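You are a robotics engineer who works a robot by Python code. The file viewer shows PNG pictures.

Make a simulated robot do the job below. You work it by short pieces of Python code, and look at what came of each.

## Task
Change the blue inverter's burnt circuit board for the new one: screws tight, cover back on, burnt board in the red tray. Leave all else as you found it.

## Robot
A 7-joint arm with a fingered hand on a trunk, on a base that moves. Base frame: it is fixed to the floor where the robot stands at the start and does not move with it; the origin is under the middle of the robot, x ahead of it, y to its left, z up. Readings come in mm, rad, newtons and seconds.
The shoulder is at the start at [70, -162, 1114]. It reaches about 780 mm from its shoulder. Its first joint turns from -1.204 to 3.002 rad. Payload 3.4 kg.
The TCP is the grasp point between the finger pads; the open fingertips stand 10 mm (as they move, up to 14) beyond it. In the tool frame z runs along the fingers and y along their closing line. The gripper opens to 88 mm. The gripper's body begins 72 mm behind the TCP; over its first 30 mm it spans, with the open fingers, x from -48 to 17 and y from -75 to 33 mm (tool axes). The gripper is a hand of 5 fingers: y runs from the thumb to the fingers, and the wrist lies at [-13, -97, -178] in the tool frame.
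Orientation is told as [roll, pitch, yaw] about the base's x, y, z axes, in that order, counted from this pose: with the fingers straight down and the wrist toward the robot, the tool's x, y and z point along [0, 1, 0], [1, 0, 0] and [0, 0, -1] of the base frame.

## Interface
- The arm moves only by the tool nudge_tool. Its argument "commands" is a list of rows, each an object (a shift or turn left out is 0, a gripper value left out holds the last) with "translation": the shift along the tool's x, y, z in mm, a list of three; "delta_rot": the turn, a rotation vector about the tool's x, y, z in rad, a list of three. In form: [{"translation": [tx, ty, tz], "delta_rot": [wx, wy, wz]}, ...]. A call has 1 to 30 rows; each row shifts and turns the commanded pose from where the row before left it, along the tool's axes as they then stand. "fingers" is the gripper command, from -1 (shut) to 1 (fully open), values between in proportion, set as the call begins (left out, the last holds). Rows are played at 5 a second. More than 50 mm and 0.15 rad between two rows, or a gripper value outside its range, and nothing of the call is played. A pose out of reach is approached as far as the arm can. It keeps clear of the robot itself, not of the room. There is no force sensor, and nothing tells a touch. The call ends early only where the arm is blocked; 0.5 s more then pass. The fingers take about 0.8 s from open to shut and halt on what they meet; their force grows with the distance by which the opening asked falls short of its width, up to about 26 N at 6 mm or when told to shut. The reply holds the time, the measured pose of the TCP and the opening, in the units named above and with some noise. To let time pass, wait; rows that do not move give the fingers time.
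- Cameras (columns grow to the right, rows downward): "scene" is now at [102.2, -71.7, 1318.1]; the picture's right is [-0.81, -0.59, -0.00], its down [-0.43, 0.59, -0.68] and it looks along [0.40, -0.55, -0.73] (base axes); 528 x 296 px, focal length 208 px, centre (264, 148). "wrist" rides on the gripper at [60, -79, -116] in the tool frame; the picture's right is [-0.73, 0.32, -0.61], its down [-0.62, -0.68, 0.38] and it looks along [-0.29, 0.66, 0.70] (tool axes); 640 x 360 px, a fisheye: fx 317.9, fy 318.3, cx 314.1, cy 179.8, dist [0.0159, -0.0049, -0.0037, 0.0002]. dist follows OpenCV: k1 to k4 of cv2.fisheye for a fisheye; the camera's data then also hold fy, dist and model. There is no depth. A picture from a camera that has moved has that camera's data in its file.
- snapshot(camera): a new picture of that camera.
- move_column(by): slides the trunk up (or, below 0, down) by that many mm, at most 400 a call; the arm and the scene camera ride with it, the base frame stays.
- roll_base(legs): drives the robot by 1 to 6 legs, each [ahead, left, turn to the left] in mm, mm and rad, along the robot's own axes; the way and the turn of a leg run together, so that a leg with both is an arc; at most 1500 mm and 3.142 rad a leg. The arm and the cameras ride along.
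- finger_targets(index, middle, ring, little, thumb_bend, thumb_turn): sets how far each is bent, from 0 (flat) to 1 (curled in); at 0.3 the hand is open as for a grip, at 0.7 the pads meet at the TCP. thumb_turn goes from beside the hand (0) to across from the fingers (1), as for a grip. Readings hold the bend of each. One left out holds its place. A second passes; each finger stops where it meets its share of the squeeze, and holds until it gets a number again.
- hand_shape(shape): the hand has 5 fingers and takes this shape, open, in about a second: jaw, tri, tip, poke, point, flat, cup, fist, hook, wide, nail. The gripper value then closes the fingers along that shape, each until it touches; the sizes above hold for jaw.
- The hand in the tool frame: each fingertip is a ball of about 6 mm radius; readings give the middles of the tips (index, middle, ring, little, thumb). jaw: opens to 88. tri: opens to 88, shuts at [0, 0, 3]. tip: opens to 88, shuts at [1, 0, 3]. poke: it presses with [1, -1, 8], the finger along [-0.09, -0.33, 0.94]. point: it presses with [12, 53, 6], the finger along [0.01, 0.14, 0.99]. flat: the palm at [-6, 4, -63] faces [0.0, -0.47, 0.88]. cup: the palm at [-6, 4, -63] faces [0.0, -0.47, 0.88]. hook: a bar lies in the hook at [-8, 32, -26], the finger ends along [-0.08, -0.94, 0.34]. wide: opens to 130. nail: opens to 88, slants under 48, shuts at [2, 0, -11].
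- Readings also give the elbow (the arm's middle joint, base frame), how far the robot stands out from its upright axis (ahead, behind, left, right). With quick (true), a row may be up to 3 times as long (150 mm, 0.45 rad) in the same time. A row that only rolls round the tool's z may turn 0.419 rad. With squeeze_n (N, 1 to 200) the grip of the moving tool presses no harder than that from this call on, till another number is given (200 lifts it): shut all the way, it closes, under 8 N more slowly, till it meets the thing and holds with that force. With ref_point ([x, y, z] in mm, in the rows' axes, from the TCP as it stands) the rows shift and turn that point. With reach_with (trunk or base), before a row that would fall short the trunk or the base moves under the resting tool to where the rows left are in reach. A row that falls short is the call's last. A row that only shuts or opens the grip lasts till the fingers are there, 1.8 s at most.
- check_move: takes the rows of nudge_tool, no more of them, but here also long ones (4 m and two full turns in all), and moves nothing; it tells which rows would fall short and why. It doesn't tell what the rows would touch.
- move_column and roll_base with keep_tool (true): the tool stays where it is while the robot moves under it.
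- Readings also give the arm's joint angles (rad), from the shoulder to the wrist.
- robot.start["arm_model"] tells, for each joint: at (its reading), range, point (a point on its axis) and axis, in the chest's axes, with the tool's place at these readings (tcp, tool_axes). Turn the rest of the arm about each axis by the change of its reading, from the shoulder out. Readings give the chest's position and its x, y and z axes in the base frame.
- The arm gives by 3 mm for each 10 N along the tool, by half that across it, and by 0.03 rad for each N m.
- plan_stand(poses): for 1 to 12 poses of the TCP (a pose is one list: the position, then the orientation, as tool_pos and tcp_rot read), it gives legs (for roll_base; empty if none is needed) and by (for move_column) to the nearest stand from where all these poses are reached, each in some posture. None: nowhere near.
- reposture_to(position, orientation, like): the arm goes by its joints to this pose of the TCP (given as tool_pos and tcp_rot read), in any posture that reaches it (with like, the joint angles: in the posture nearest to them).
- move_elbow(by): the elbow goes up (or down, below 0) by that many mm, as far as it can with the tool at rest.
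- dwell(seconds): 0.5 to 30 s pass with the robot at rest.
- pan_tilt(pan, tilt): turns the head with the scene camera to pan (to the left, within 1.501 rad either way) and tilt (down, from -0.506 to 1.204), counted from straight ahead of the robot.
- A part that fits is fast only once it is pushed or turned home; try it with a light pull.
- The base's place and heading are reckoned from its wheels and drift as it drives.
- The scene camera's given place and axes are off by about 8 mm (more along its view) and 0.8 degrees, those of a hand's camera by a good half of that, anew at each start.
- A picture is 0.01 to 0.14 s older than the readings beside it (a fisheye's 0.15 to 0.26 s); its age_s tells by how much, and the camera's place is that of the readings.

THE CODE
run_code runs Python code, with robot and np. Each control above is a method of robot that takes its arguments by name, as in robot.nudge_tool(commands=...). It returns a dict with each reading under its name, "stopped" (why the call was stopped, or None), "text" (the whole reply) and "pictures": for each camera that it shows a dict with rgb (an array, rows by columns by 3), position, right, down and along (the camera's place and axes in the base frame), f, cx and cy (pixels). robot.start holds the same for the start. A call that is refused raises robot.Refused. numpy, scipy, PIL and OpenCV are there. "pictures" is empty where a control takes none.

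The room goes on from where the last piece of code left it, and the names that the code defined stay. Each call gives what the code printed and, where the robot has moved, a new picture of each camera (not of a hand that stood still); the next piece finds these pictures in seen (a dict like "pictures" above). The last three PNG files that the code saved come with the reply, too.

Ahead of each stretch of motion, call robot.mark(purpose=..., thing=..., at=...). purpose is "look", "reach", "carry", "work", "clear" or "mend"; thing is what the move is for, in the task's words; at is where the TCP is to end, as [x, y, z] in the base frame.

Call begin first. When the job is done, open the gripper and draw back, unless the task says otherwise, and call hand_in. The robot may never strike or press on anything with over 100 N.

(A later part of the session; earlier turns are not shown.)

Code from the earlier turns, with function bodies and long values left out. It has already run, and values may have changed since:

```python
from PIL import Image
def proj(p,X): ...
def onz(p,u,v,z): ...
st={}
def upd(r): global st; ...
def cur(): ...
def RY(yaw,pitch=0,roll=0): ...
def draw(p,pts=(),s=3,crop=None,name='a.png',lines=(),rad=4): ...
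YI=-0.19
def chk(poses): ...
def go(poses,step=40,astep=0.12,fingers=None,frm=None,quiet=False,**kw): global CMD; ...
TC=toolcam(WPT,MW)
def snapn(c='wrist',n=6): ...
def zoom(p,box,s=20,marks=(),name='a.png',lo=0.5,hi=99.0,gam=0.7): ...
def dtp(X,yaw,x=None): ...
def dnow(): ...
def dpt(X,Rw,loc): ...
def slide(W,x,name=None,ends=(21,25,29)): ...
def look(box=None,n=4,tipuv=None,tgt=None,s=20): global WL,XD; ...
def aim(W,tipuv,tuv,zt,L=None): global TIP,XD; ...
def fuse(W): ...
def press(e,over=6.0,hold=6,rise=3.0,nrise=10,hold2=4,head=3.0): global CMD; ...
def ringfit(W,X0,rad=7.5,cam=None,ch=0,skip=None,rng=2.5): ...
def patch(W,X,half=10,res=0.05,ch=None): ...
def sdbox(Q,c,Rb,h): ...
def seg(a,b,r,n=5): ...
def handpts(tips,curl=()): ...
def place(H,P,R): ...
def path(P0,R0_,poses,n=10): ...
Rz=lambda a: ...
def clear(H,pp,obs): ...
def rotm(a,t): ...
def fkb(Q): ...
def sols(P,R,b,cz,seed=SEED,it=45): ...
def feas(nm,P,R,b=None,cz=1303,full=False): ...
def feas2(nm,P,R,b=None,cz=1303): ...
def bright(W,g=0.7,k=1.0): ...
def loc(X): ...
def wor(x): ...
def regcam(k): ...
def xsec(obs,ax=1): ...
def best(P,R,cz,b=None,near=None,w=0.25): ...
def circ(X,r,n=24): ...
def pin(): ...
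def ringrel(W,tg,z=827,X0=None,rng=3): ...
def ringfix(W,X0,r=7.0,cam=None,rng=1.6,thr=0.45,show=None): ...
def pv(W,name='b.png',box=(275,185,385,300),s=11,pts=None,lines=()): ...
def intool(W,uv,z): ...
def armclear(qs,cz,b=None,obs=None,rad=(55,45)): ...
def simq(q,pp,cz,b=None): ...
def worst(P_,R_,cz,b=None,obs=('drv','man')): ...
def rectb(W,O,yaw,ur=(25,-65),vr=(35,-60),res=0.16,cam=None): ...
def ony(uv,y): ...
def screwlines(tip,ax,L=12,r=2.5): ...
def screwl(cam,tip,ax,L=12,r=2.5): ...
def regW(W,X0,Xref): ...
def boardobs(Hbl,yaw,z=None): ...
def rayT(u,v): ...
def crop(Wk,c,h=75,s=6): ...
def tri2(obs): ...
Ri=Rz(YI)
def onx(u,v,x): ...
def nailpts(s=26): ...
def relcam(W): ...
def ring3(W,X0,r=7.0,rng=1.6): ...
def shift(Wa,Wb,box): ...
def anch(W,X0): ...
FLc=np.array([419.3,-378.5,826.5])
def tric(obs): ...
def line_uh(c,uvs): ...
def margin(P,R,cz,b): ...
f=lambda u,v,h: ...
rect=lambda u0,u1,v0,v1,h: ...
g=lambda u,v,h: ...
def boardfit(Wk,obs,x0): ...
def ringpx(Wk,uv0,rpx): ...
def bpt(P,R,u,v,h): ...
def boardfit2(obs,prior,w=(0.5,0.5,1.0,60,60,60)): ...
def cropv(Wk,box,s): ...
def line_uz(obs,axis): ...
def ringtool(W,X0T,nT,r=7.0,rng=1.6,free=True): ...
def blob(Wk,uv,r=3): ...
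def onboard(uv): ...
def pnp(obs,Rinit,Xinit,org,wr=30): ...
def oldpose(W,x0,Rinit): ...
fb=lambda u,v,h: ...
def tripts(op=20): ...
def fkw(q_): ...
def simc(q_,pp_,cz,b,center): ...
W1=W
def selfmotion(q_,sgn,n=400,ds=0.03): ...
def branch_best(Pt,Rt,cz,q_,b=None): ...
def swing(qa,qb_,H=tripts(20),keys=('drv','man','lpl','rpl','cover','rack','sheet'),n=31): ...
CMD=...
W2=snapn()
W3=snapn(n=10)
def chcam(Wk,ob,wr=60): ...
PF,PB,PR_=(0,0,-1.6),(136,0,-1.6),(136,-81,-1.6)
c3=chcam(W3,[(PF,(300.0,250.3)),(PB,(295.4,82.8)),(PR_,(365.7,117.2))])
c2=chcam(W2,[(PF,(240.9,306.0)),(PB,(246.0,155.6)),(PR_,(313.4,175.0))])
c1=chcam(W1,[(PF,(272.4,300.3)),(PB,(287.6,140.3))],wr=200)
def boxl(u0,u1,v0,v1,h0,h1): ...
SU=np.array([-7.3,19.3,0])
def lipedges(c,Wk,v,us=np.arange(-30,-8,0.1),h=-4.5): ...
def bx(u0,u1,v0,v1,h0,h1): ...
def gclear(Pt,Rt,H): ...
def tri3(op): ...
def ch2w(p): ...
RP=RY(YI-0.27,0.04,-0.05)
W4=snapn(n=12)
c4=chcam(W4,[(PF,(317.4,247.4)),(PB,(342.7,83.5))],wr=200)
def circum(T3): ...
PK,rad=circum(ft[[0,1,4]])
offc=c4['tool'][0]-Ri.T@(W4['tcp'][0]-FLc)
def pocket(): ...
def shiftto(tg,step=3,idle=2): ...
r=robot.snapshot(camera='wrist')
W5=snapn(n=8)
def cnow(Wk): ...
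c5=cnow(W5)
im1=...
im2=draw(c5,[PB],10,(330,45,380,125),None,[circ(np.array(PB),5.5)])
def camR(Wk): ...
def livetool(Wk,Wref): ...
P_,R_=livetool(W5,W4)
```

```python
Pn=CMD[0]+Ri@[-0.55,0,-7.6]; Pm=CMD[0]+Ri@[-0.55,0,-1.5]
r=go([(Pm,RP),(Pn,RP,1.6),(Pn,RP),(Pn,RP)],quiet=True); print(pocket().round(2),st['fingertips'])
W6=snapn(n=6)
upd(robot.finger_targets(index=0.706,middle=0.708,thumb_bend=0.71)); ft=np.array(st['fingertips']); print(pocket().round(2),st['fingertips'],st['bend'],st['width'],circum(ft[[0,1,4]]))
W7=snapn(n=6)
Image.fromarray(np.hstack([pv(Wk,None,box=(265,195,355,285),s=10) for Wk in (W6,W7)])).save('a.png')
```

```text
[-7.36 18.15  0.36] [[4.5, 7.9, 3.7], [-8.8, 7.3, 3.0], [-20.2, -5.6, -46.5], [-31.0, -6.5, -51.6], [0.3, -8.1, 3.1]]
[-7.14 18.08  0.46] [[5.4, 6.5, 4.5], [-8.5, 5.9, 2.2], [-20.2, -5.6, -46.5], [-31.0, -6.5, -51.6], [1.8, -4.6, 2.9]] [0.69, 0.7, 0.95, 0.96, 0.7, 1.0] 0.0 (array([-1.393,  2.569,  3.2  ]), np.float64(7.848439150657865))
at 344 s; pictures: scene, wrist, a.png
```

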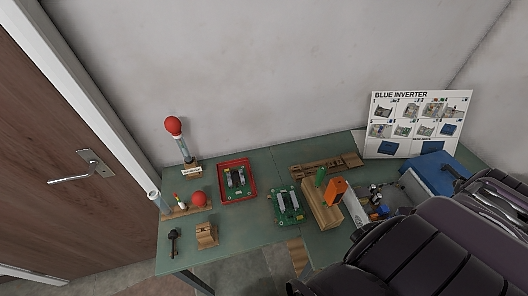

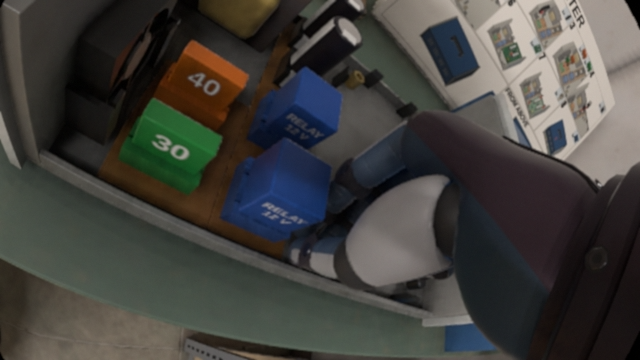

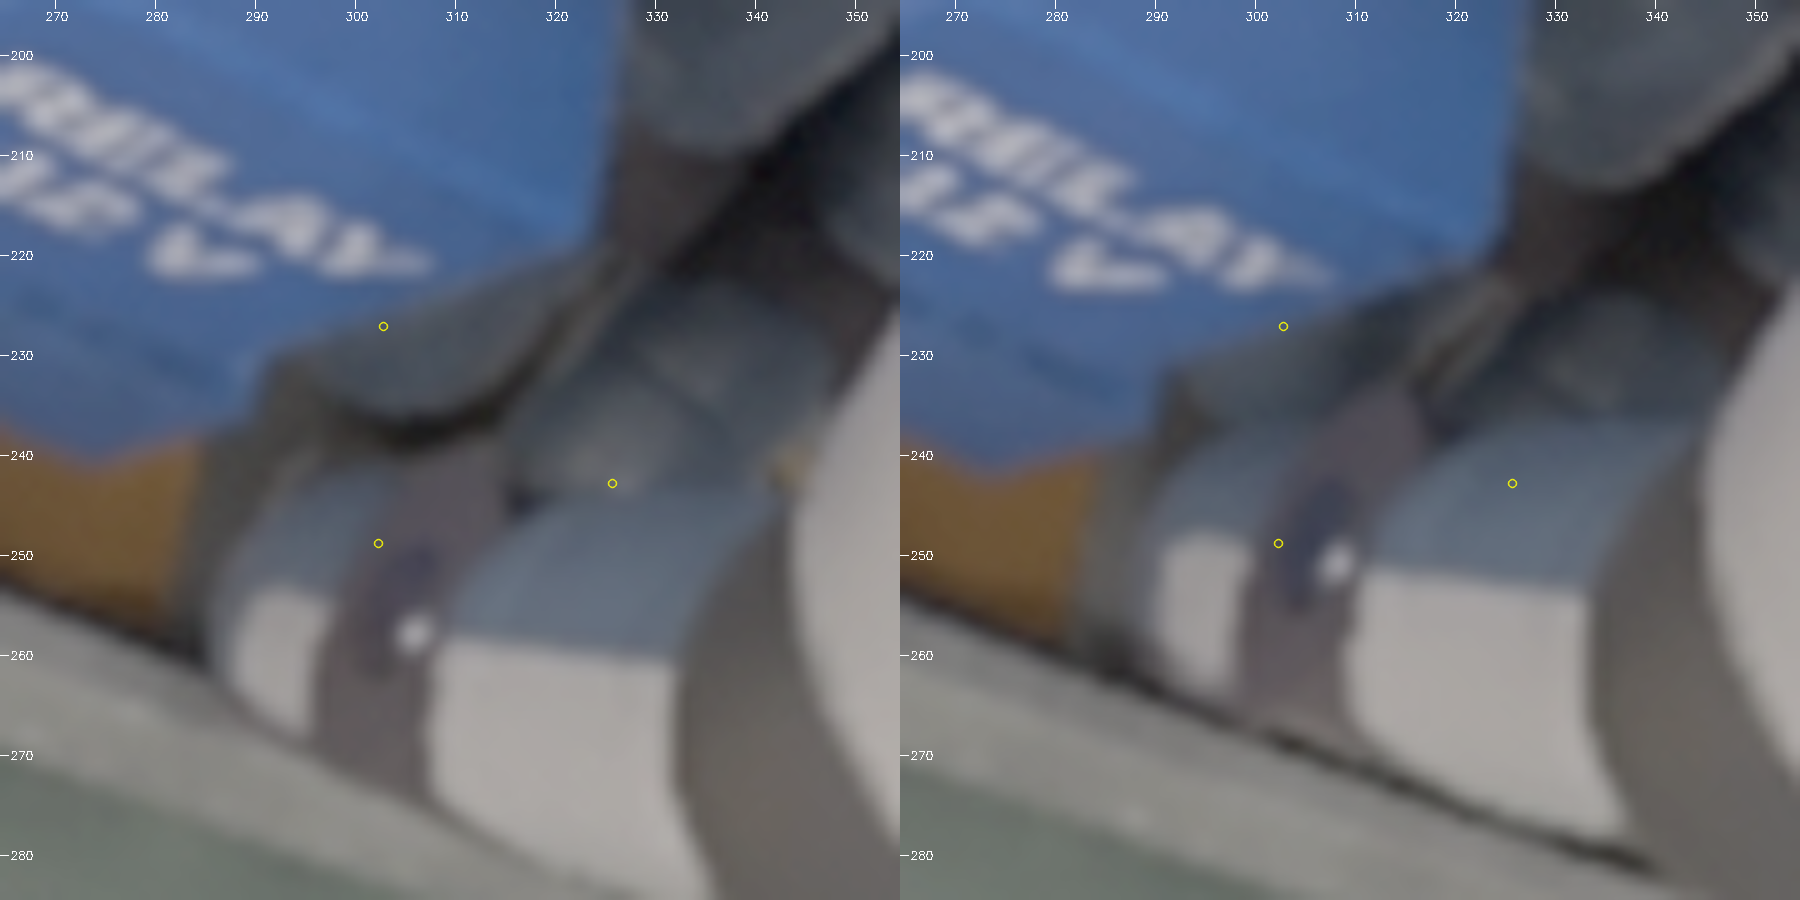

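```python
robot.mark(purpose='mend',thing='fallen screw',at=(CMD[0]+[0,0,22]).round().tolist())
Pn=CMD[0]+Ri@[1.0,0,4]; Pm=CMD[0]+Ri@[1.5,0,22]
r=go([(Pn,RP,2),(Pm,RP,6),(Pm,RP),(Pm,RP),(Pm,RP)],quiet=True); print(pocket().round(2),st['fingertips'])
W8=snapn(n=8); pv(W8,'a.png',box=(255,195,355,285),s=11)
```

```text
[-7.55 18.11 20.36] [[5.4, 6.5, 4.5], [-8.5, 5.9, 2.2], [-20.2, -5.6, -46.5], [-31.0, -6.5, -51.6], [1.8, -4.6, 2.9]]
at 346 s; pictures: scene, wrist, a.png
```

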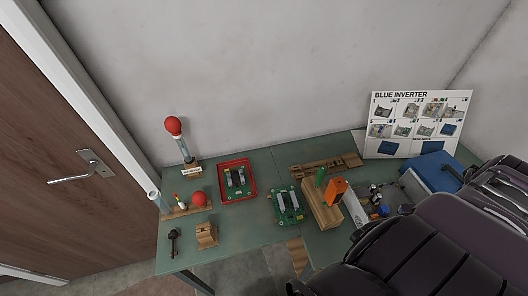

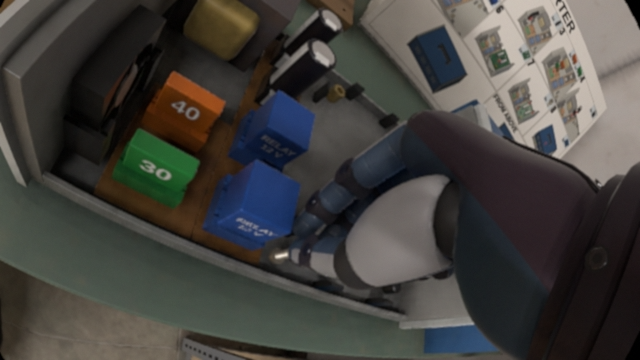

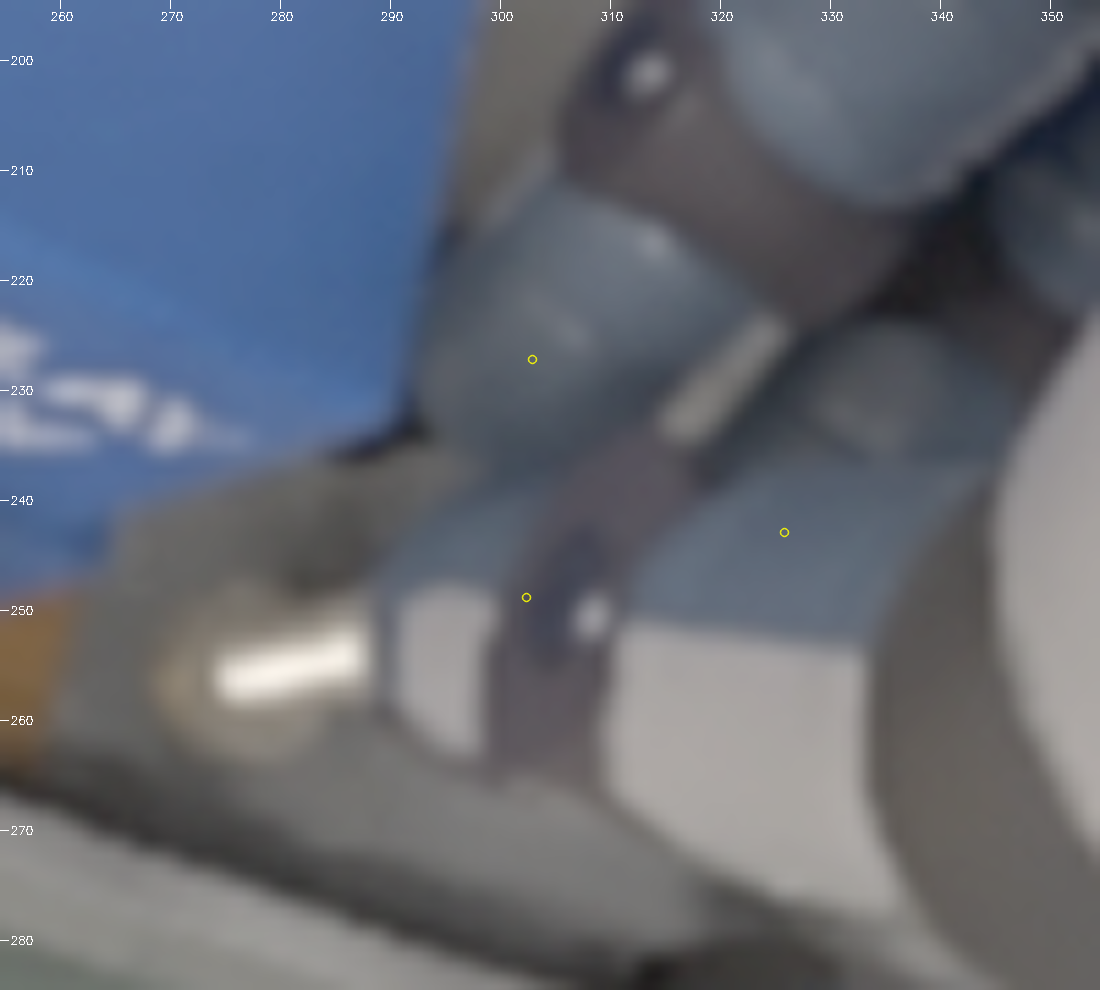

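```python
W8=snapn(n=12)
ims=[zoom(W8,(315,72,355,112),14,name=None),zoom(W8,(260,232,320,272),14,name=None),zoom(W7,(338,55,378,95),14,name=None)]
Image.fromarray(np.hstack(ims)).save('a.png')
for Wk in (W4,W5,W6,W7,W8):
    P_,R_=livetool(Wk,W4); print((Ri.T@(P_+R_@PK-FLc)+offc).round(2))
```

```text
[-7.01 16.89 15.56]
[-6.54 19.31  7.23]
[-7.31 19.93 -0.49]
[-7.16 19.83 -0.26]
[-4.82 19.95 22.49]
at 346 s; pictures: a.png
```

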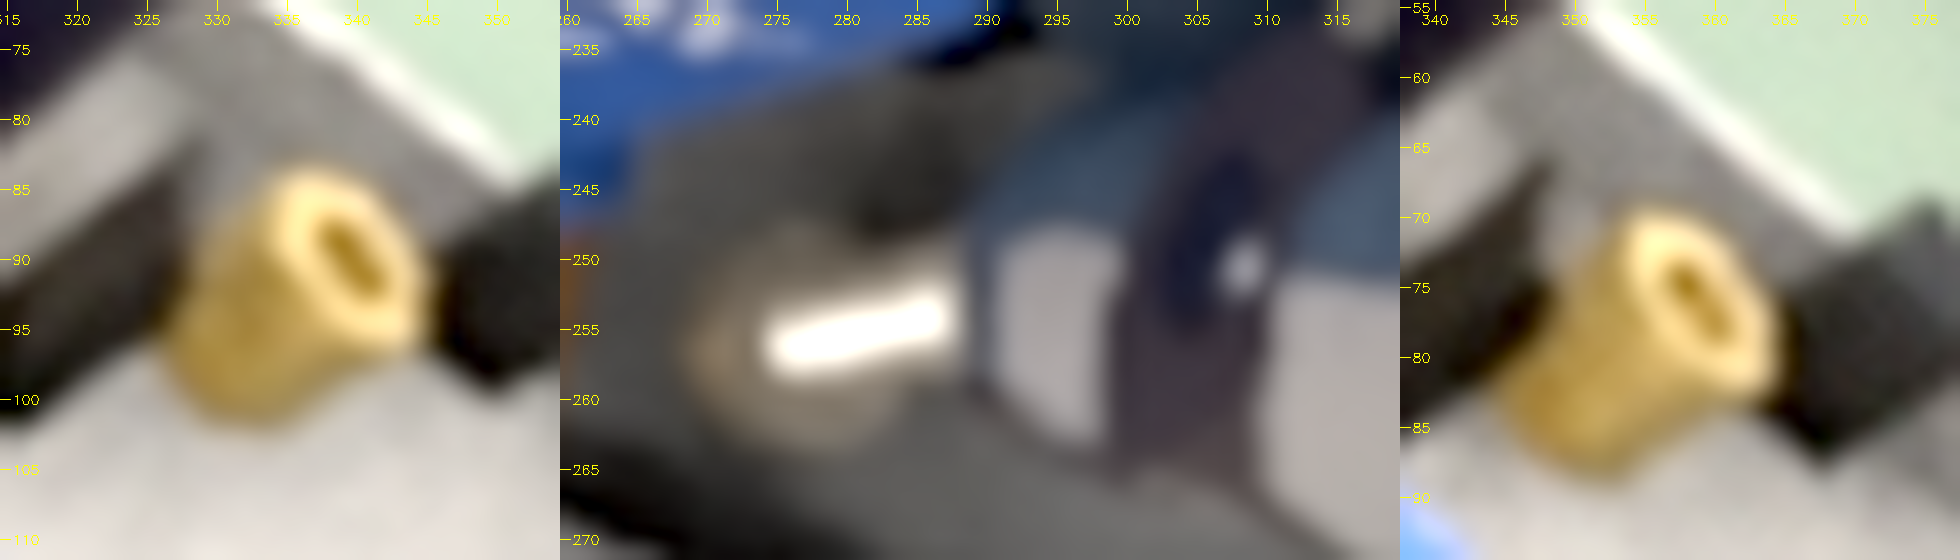

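```python
def clive(Wk):
    P_,R_=livetool(Wk,W4); Rc=Ri.T@R_; Pc=Ri.T@(P_-FLc)+offc; c=dict(TC); c['position']=Pc+Rc@TC['position']
    for k in ('right','down','along'): c[k]=Rc@TC[k]
    c['rgb']=bright(Wk,0.55)['rgb']; c['tool']=(Pc,Rc); return c
c8=clive(W8); c7=clive(W7)
print(proj(c8,PB),'seen 339.5,90'); print(proj(c7,PB),'seen 359,76')
print(onz(c8,276.7,255.6,-8.9), onz(c4,279.3,250.6,-8.9))
L0=[circ(SU+[0,0,3.3],2.5),circ(SU+[0,0,-8.9],4.75),[(-19,-30,-4.5),(-19,70,-4.5)]]+boxl(-8,18,36,62,-2,28)
Image.fromarray(np.hstack([draw(c,[],9,(250,195,350,285),None,L0) for c in (c8,c7)])).save('a.png')
```

```text
[339.404  91.391] seen 339.5,90
[359.561  75.214] seen 359,76
[-6.163 19.373 -8.9  ] [-7.482 19.378 -8.9  ]
at 346 s; pictures: a.png
```

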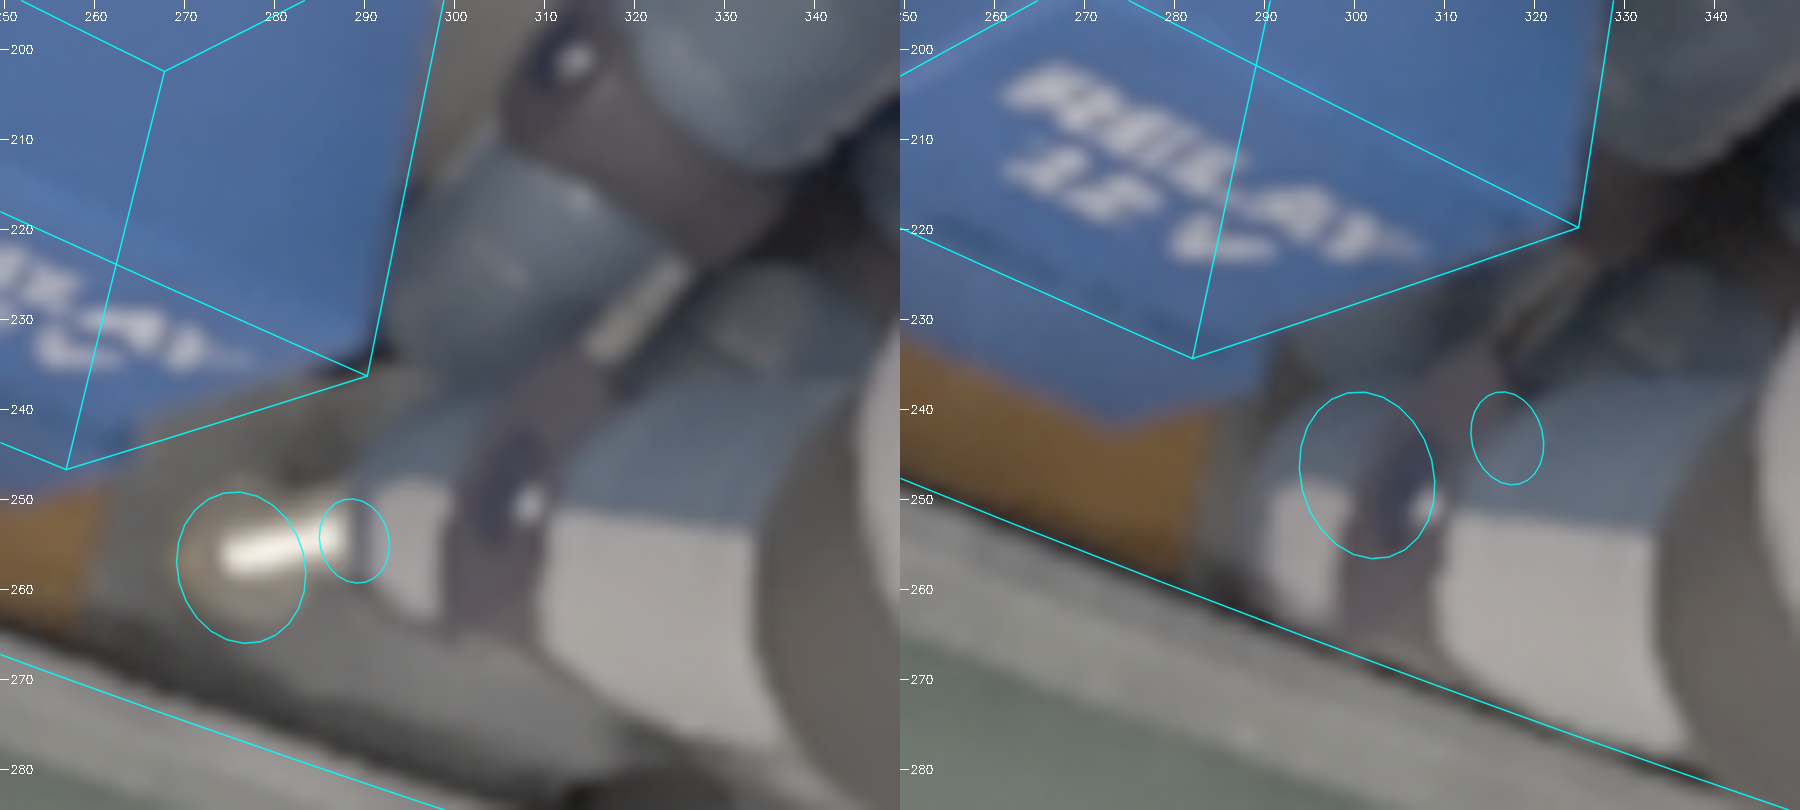

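```python
def nail2(op):
    h=op/2+6.1
    return np.array(seg((2.5,h,-10.3),(4,h+12,-23),6.0,7)+seg((4,h+12,-23),(6,h/2+26,-36),7.5)+seg((2,-h,-11.2),(2,-h-19,-17),6.3,9)+seg((2,-h-19,-17),(0,-h/2-28,-42),8.5))
def tip2(op):
    h=op/2+6.1
    return np.array(seg((1.5,h,3.5),(3,h+8,-14),6.0)+seg((0.5,-h,2.6),(0,-h-10,-14),6.3)+seg((0,-h-10,-14),(0,-h/2-24,-42),8.5))
for nm,Hf,pk in (('nail',nail2,np.array([2.25,0,-10.75])),('tip',tip2,np.array([1,0,3.]))):
  for hb in (-2.5,-1.5,-0.5):
    out=[]
    for psi in np.arange(-1.0,0.3,0.05):
        for pt in (0,0.1,0.2):
            for rl in (-0.1,0,0.1):
                Rt=RY(psi,pt,rl); d=gclear(SU+[0,0,hb]-Rt@pk,Rt,Hf(8.5)); out.append((round(min(d.values()),1),round(psi,2),pt,rl,{k:float(round(v,1)) for k,v in d.items()}))
    out.sort(key=lambda x:-x[0]); print(nm,hb)
    for pt in (0,0.1,0.2): print('  ',[o for o in out if o[2]==pt and o[3]==0][0])
qn=np.array(st['joint angles'])
for yw_ in (-0.85,-0.95,-1.05):
    for pt in (0,0.1,0.2):
        m_,qe,Wp=branch_best(np.array([414.5,-356.5,816]),RY(yw_,pt),1375,qn); print(yw_,pt,m_,qe.round(2))
```

```text
nail -2.5
   (np.float64(-1.9), np.float64(-0.9), 0, 0, {'guide': 0.6, 'lip': -1.9, 'sock': -0.0, 'relay': 3.9, 'gF': 15.0, 'post': -1.6})
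   (np.float64(-1.3), np.float64(-0.8), 0.1, 0, {'guide': -0.9, 'lip': -1.1, 'sock': 1.2, 'relay': 5.1, 'gF': 16.3, 'post': -1.3})
   (np.float64(-1.4), np.float64(0.2), 0.2, 0, {'guide': 0.2, 'lip': -1.4, 'sock': -0.1, 'relay': 1.3, 'gF': 16.4, 'post': 10.2})
nail -1.5
   (np.float64(-1.2), np.float64(-0.9), 0, 0, {'guide': 0.6, 'lip': -1.0, 'sock': -0.0, 'relay': 3.8, 'gF': 15.0, 'post': -1.2})
   (np.float64(-0.9), np.float64(-0.8), 0.1, 0, {'guide': -0.9, 'lip': -0.2, 'sock': 1.2, 'relay': 5.1, 'gF': 16.3, 'post': -0.9})
   (np.float64(-0.5), np.float64(0.15), 0.2, 0, {'guide': -0.4, 'lip': -0.5, 'sock': 1.4, 'relay': 2.8, 'gF': 17.1, 'post': 9.7})
nail -0.5
   (np.float64(-0.4), np.float64(-0.85), 0, 0, {'guide': -0.2, 'lip': -0.3, 'sock': 0.6, 'relay': 4.4, 'gF': 15.7, 'post': -0.4})
   (np.float64(-0.5), np.float64(0.25), 0.1, 0, {'guide': 0.8, 'lip': -0.5, 'sock': 1.5, 'relay': -0.4, 'gF': 15.7, 'post': 10.7})
   (np.float64(0.2), np.float64(0.2), 0.2, 0, {'guide': 0.2, 'lip': 0.5, 'sock': 0.7, 'relay': 1.3, 'gF': 16.5, 'post': 10.2})
tip -2.5
   (np.float64(-0.8), np.float64(-0.95), 0, 0, {'guide': 1.2, 'lip': -0.5, 'sock': -0.3, 'relay': 3.5, 'gF': 14.8, 'post': -0.8})
   (np.float64(-0.7), np.float64(-0.85), 0.1, 0, {'guide': -0.5, 'lip': -0.6, 'sock': 1.0, 'relay': 4.3, 'gF': 16.0, 'post': -0.7})
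   (np.float64(-1.1), np.float64(-0.85), 0.2, 0, {'guide': -0.4, 'lip': 0.2, 'sock': 1.2, 'relay': 3.5, 'gF': 16.0, 'post': -1.1})
tip -1.5
   (np.float64(-0.3), np.float64(-0.95), 0, 0, {'guide': 1.2, 'lip': -0.0, 'sock': -0.3, 'relay': 3.5, 'gF': 14.8, 'post': -0.3})
   (np.float64(-0.3), np.float64(-0.85), 0.1, 0, {'guide': -0.2, 'lip': 0.1, 'sock': 1.1, 'relay': 4.3, 'gF': 16.0, 'post': -0.3})
   (np.float64(-0.5), np.float64(0.2), 0.2, 0, {'guide': 0.5, 'lip': -0.5, 'sock': 3.4, 'relay': 4.5, 'gF': 16.3, 'post': 10.4})
tip -0.5
   (np.float64(0.0), np.float64(-0.9), 0, 0, {'guide': 0.6, 'lip': 0.3, 'sock': 0.4, 'relay': 4.2, 'gF': 15.4, 'post': 0.0})
   (np.float64(-0.1), np.float64(-0.85), 0.1, 0, {'guide': -0.1, 'lip': 0.8, 'sock': 1.2, 'relay': 4.3, 'gF': 16.0, 'post': 0.2})
   (np.float64(0.5), np.float64(0.25), 0.2, 0, {'guide': 1.1, 'lip': 0.5, 'sock': 2.8, 'relay': 3.5, 'gF': 15.8, 'post': 10.9})
-0.85 0 0.7 [-0.45  1.16 -0.9   0.96  2.16  0.37  0.15]
-0.85 0.1 0.86 [-0.29  1.2  -1.15  0.92  2.    0.28  0.44]
-0.85 0.2 0.82 [ 0.07  1.22 -1.74  0.85  1.69  0.29  1.  ]
-0.95 0 0.46 [-0.3   1.2  -1.16  1.    2.41  0.42  0.12]
-0.95 0.1 0.6 [-0.02  1.23 -1.59  0.96  2.26  0.35  0.46]
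-0.95 0.2 0.85 [ 0.08  1.23 -1.71  0.89  1.87  0.24  0.91]
-1.05 0 0.26 [ 0.02  1.23 -1.65  1.04  2.6   0.5   0.24]
-1.05 0.1 0.42 [ 0.32  1.21 -2.13  0.99  2.44  0.42  0.61]
-1.05 0.2 0.78 [ 0.13  1.23 -1.79  0.91  2.08  0.22  0.81]
at 346 s; pictures: none, as the robot has not moved
```

```python
RP=RY(YI-0.84,0.11,0); RPc=Ri.T@RP; PK=np.array([2.25,0,-10.75])
Pt=ch2w(SU+[0,0,17]-RPc@PK); print(Pt)
Pm=(Pt+CMD[0])/2+[0,0,6]
chk([(Pm,RY(YI-0.55,0.08,-0.02)),(Pt,RP),(Pt-[0,0,19],RP)])
robot.mark(purpose='mend',thing='fallen screw',at=(Pt-[0,0,18]).round().tolist())
upd(robot.hand_shape(shape='nail'))
r=go([(Pm,RY(YI-0.55,0.08,-0.02)),(Pt,RP),(Pt,RP),(Pt,RP),(Pt,RP)],step=5,astep=0.07,fingers=-1+2*8.8/88)
upd(robot.dwell(seconds=0.5)); print(st['fingertips'],st['width'],pocket().round(1))
W9=snapn(n=12); pv(W9,'a.png',box=(260,175,370,285),s=10)
```

```text
[ 411.928 -358.827  833.348]
every row is in reach
fingertips at the last pose, as now bent (base frame): [[420.0, -361.0, 812.0], [408.0, -368.0, 813.0], [394.0, -369.0, 863.0], [385.0, -373.0, 869.0], [411.0, -353.0, 814.0]]
stop None t 350.2 pos [412.4, -359.2, 832.6] rot [0.0, 0.112, -1.03] w 8.6 q [-0.094, 1.325, -1.457, 1.121, 2.536, 0.349, 0.199] elb [345.7, -216.3, 1271.1]
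[[3.0, 10.2, -9.7], [-6.9, -2.5, -39.5], [-20.2, -5.6, -46.5], [-29.9, -5.9, -52.2], [2.4, -10.7, -10.6]] 8.6 [-6.8 18.9 16.3]
at 351 s; pictures: scene, wrist, a.png
```

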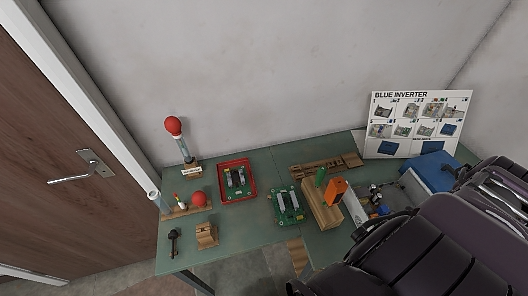

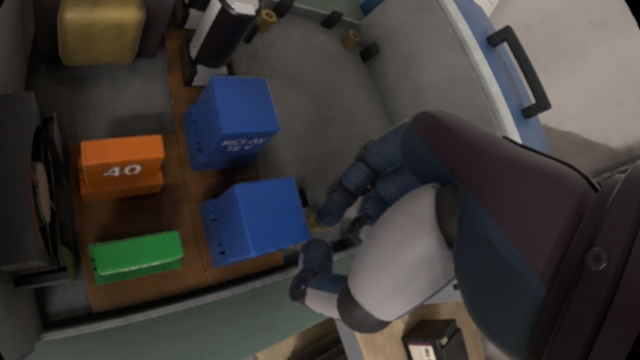

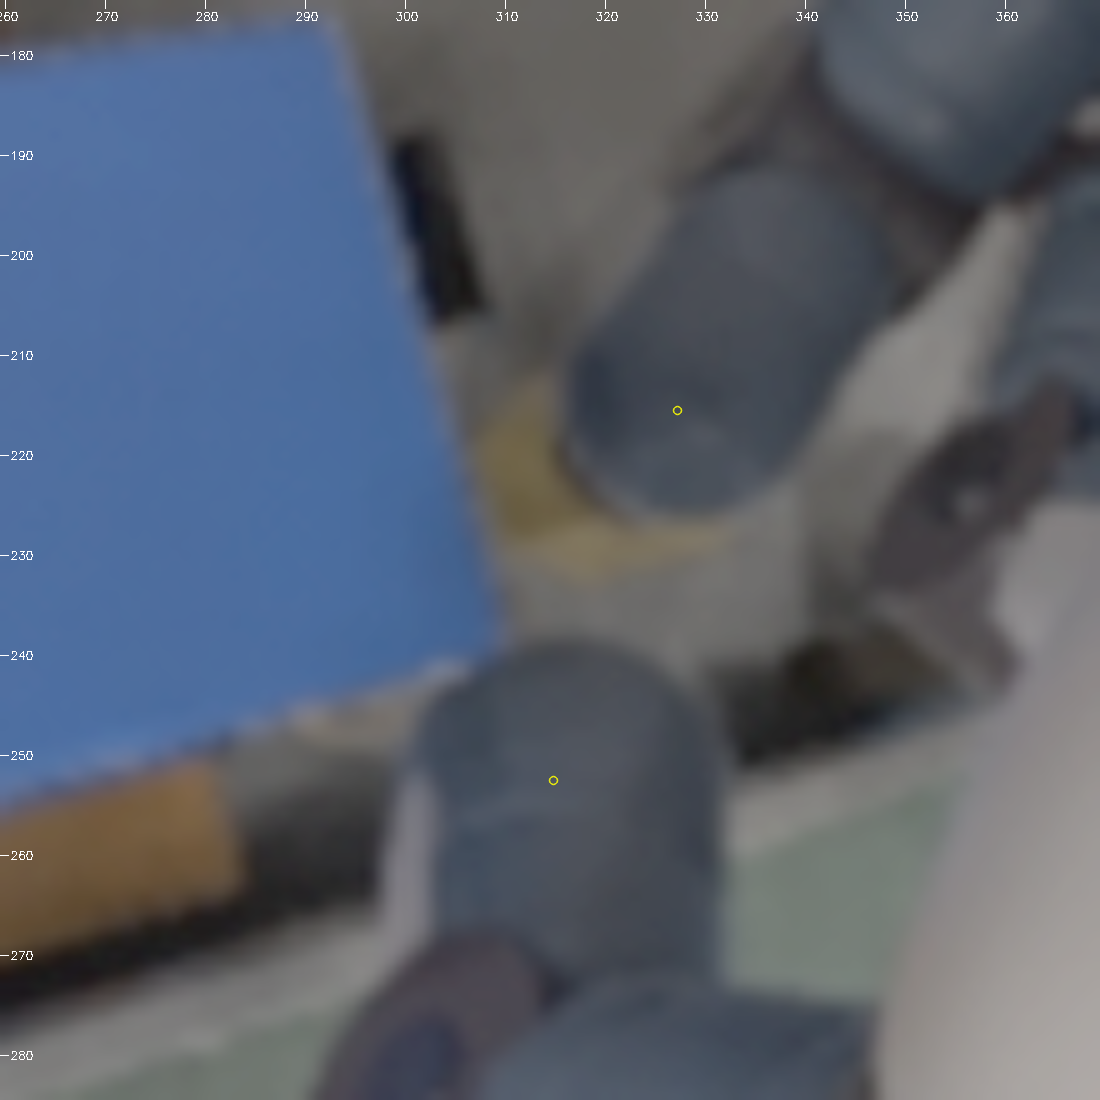

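```python
ims=[zoom(W9,(250,0,290,40),12,name=None),zoom(W9,(332,18,372,58),12,name=None),zoom(W9,(275,160,315,200),12,name=None),zoom(W9,(280,220,320,260),12,name=None)]
Image.fromarray(np.hstack(ims)).save('a.png')
ims=[zoom(W3,(255,178,295,218),12,name=None),zoom(W3,(255,225,295,265),12,name=None),zoom(W1,(228,236,268,276),12,name=None),zoom(W1,(222,280,262,320),12,name=None)]
ims2=[zoom(W4,(285,155,325,195),12,name=None),zoom(W4,(275,205,315,245),12,name=None),zoom(W2,(192,250,232,290),12,name=None),zoom(W2,(190,292,230,332),12,name=None)]
Image.fromarray(np.vstack([np.hstack(ims),np.hstack(ims2)])).save('b.png')
```

```text
at 351 s; pictures: a.png, b.png
```

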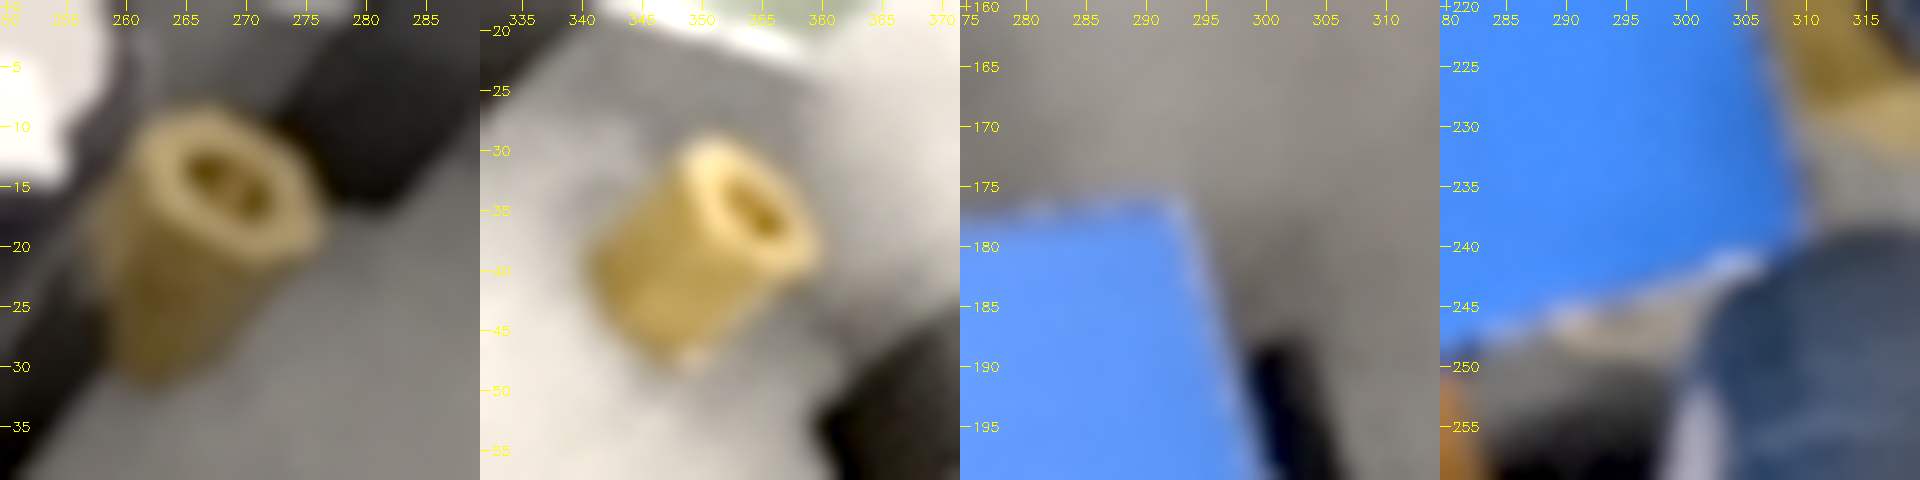

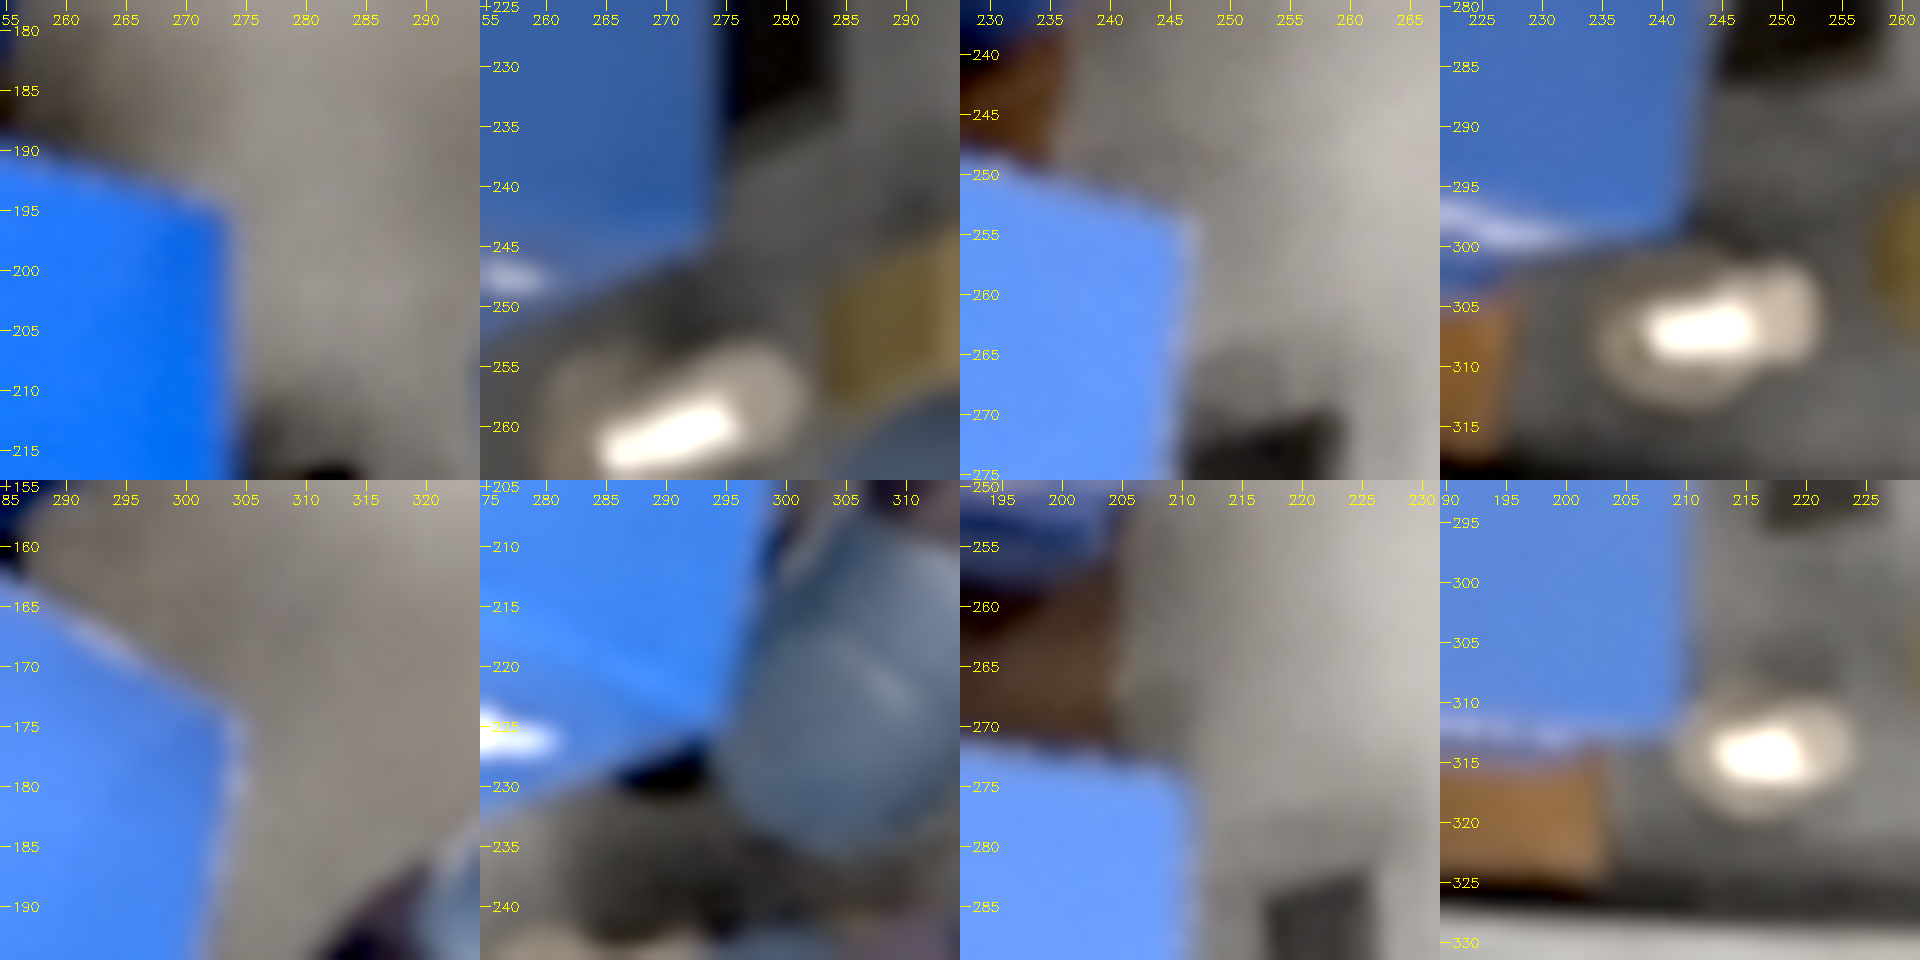

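```python
RA,ra=tric([(c3,(274.2,194.5)),(c1,(247.4,253.3)),(c4,(305.2,174.3)),(c2,(211.5,274.0))]); RB_,rb=tric([(c3,(274.2,244.8)),(c1,(242.0,299.0)),(c4,(295.0,225.6)),(c2,(209.8,312.8))]); print(RA,ra,RB_,rb)
c9=chcam(W9,[(PB,(268.5,15.2)),(PR_,(354.0,35.0)),(RA,(293.6,175.8)),(RB_,(310.9,239.3))],wr=60)
ft=np.array(st['fingertips']); Pc_,Rc_=c9['tool']
Ti=TC['position']+rayT(327.6,214.5)[1]*np.linalg.norm(ft[0]-TC['position']); Tt=TC['position']+rayT(316.3,253.3)[1]*np.linalg.norm(ft[4]-TC['position']); print(Ti,Tt)
PK=(Ti+Tt)/2+[0,0.5,0]; print('pinch',PK,(Pc_+Rc_@PK).round(2),'balls',(Pc_+Rc_@Ti).round(1),(Pc_+Rc_@Tt).round(1))
draw(c9,[],10,(260,175,370,285),'a.png',L0+boxl(7,18,13,16.5,-12,3.2)+[circ(np.array([0,0,-1.6]),5.5)])
for hb in (0,-1):
    H=np.array(seg(Ti,Ti+[1.5,12,-13],5.5,7)+seg(Tt,Tt+[0,-19,-6],6.6,9)); print(hb,{k:round(v,1) for k,v in gclear(SU+[0,0,hb]-Rc_@PK,Rc_,H).items()})
```

```text
[18.712 35.359 27.002] [[-0.2, -0.8], [-0.5, 0.8], [0.1, 0.1], [0.4, -0.2]] [-8.074 36.292 28.595] [[-0.1, -0.2], [-1.0, 0.1], [0.2, -0.1], [0.8, 0.1]]
tool in chassis [-9.6 21.2  7.6] by reading [-10.5  17.5   6.1] rot [-0.005  0.007 -0.005] [ 0.3  0.3 -0.1 -0.1 -0.7 -0.4  0.6  0.3 -0.3  0.4 -0.3]
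[ 3.192 10.628 -9.952] [  1.784 -10.758 -10.91 ]
pinch [  2.488   0.435 -10.431] [-6.62 21.64 17.86] balls [ 0.6 14.6 16.2] [-14.5  29.4  19.7]
0 {'guide': np.float64(-0.2), 'lip': np.float64(0.8), 'sock': np.float64(0.9), 'relay': np.float64(4.7), 'gF': np.float64(16.7), 'post': np.float64(0.2)}
-1 {'guide': np.float64(-0.2), 'lip': np.float64(-0.1), 'sock': np.float64(0.9), 'relay': np.float64(4.7), 'gF': np.float64(16.7), 'post': np.float64(-0.4)}
at 351 s; pictures: a.png
```

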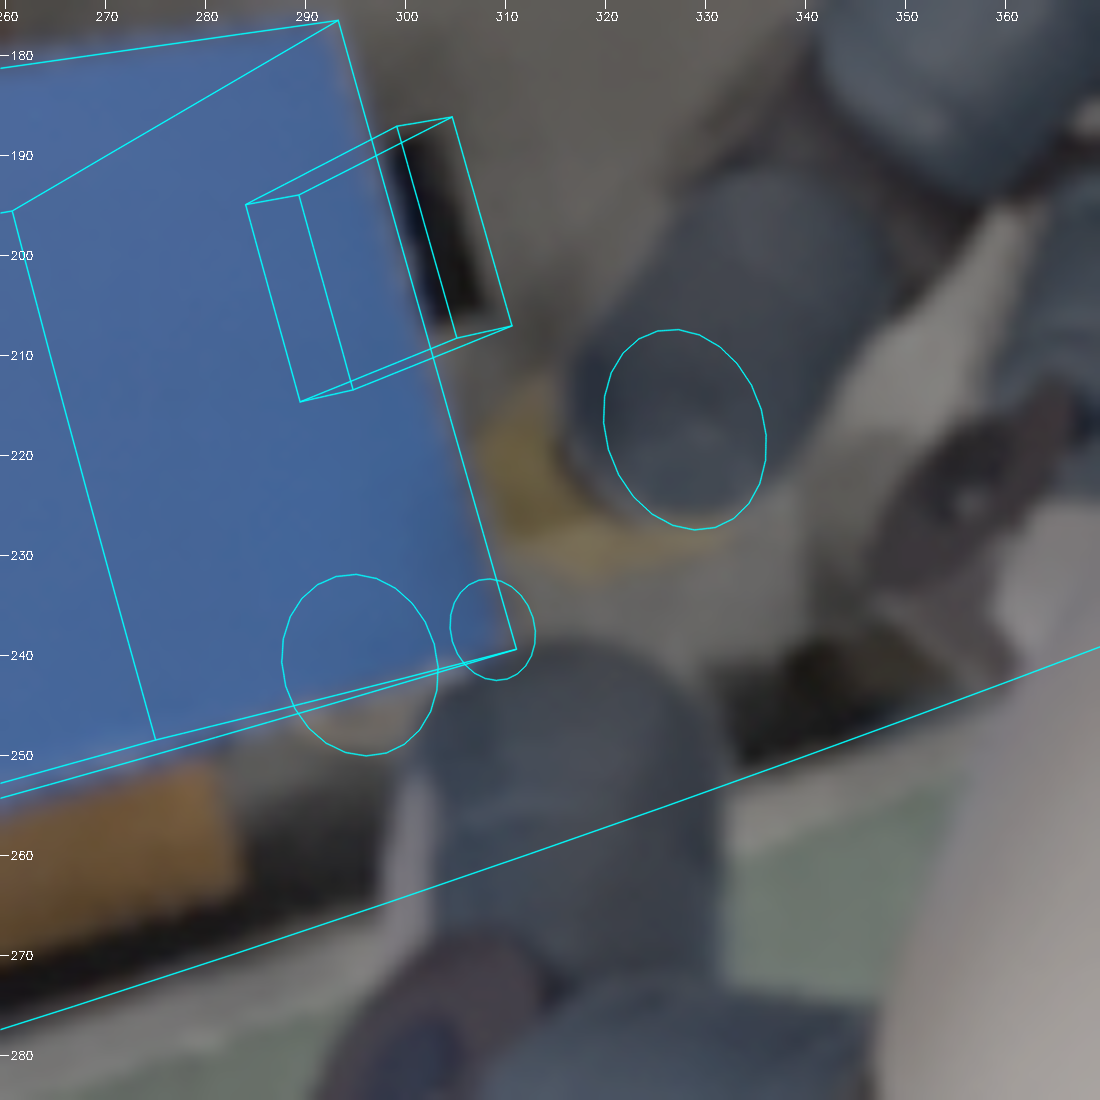

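```python
Image.fromarray(np.vstack([draw(dict(c,rgb=bright(Wk,0.7)['rgb']),[],4,bb,None) for c,Wk,bb in ((c9,W9,(40,60,340,330)),)])).save('a.png')
Image.fromarray(np.hstack([draw(dict(c,rgb=bright(Wk,0.7)['rgb']),[],4,bb,None) for c,Wk,bb in ((c4,W4,(85,50,325,290)),(c3,W3,(70,70,310,310)))])).save('b.png')
print(clive(W9)['tool'][0], clive(W9)['tool'][0]+clive(W9)['tool'][1]@PK)
```

```text
[-8.297 20.766  6.441] [-5.389 21.253 16.76 ]
at 351 s; pictures: a.png, b.png
```

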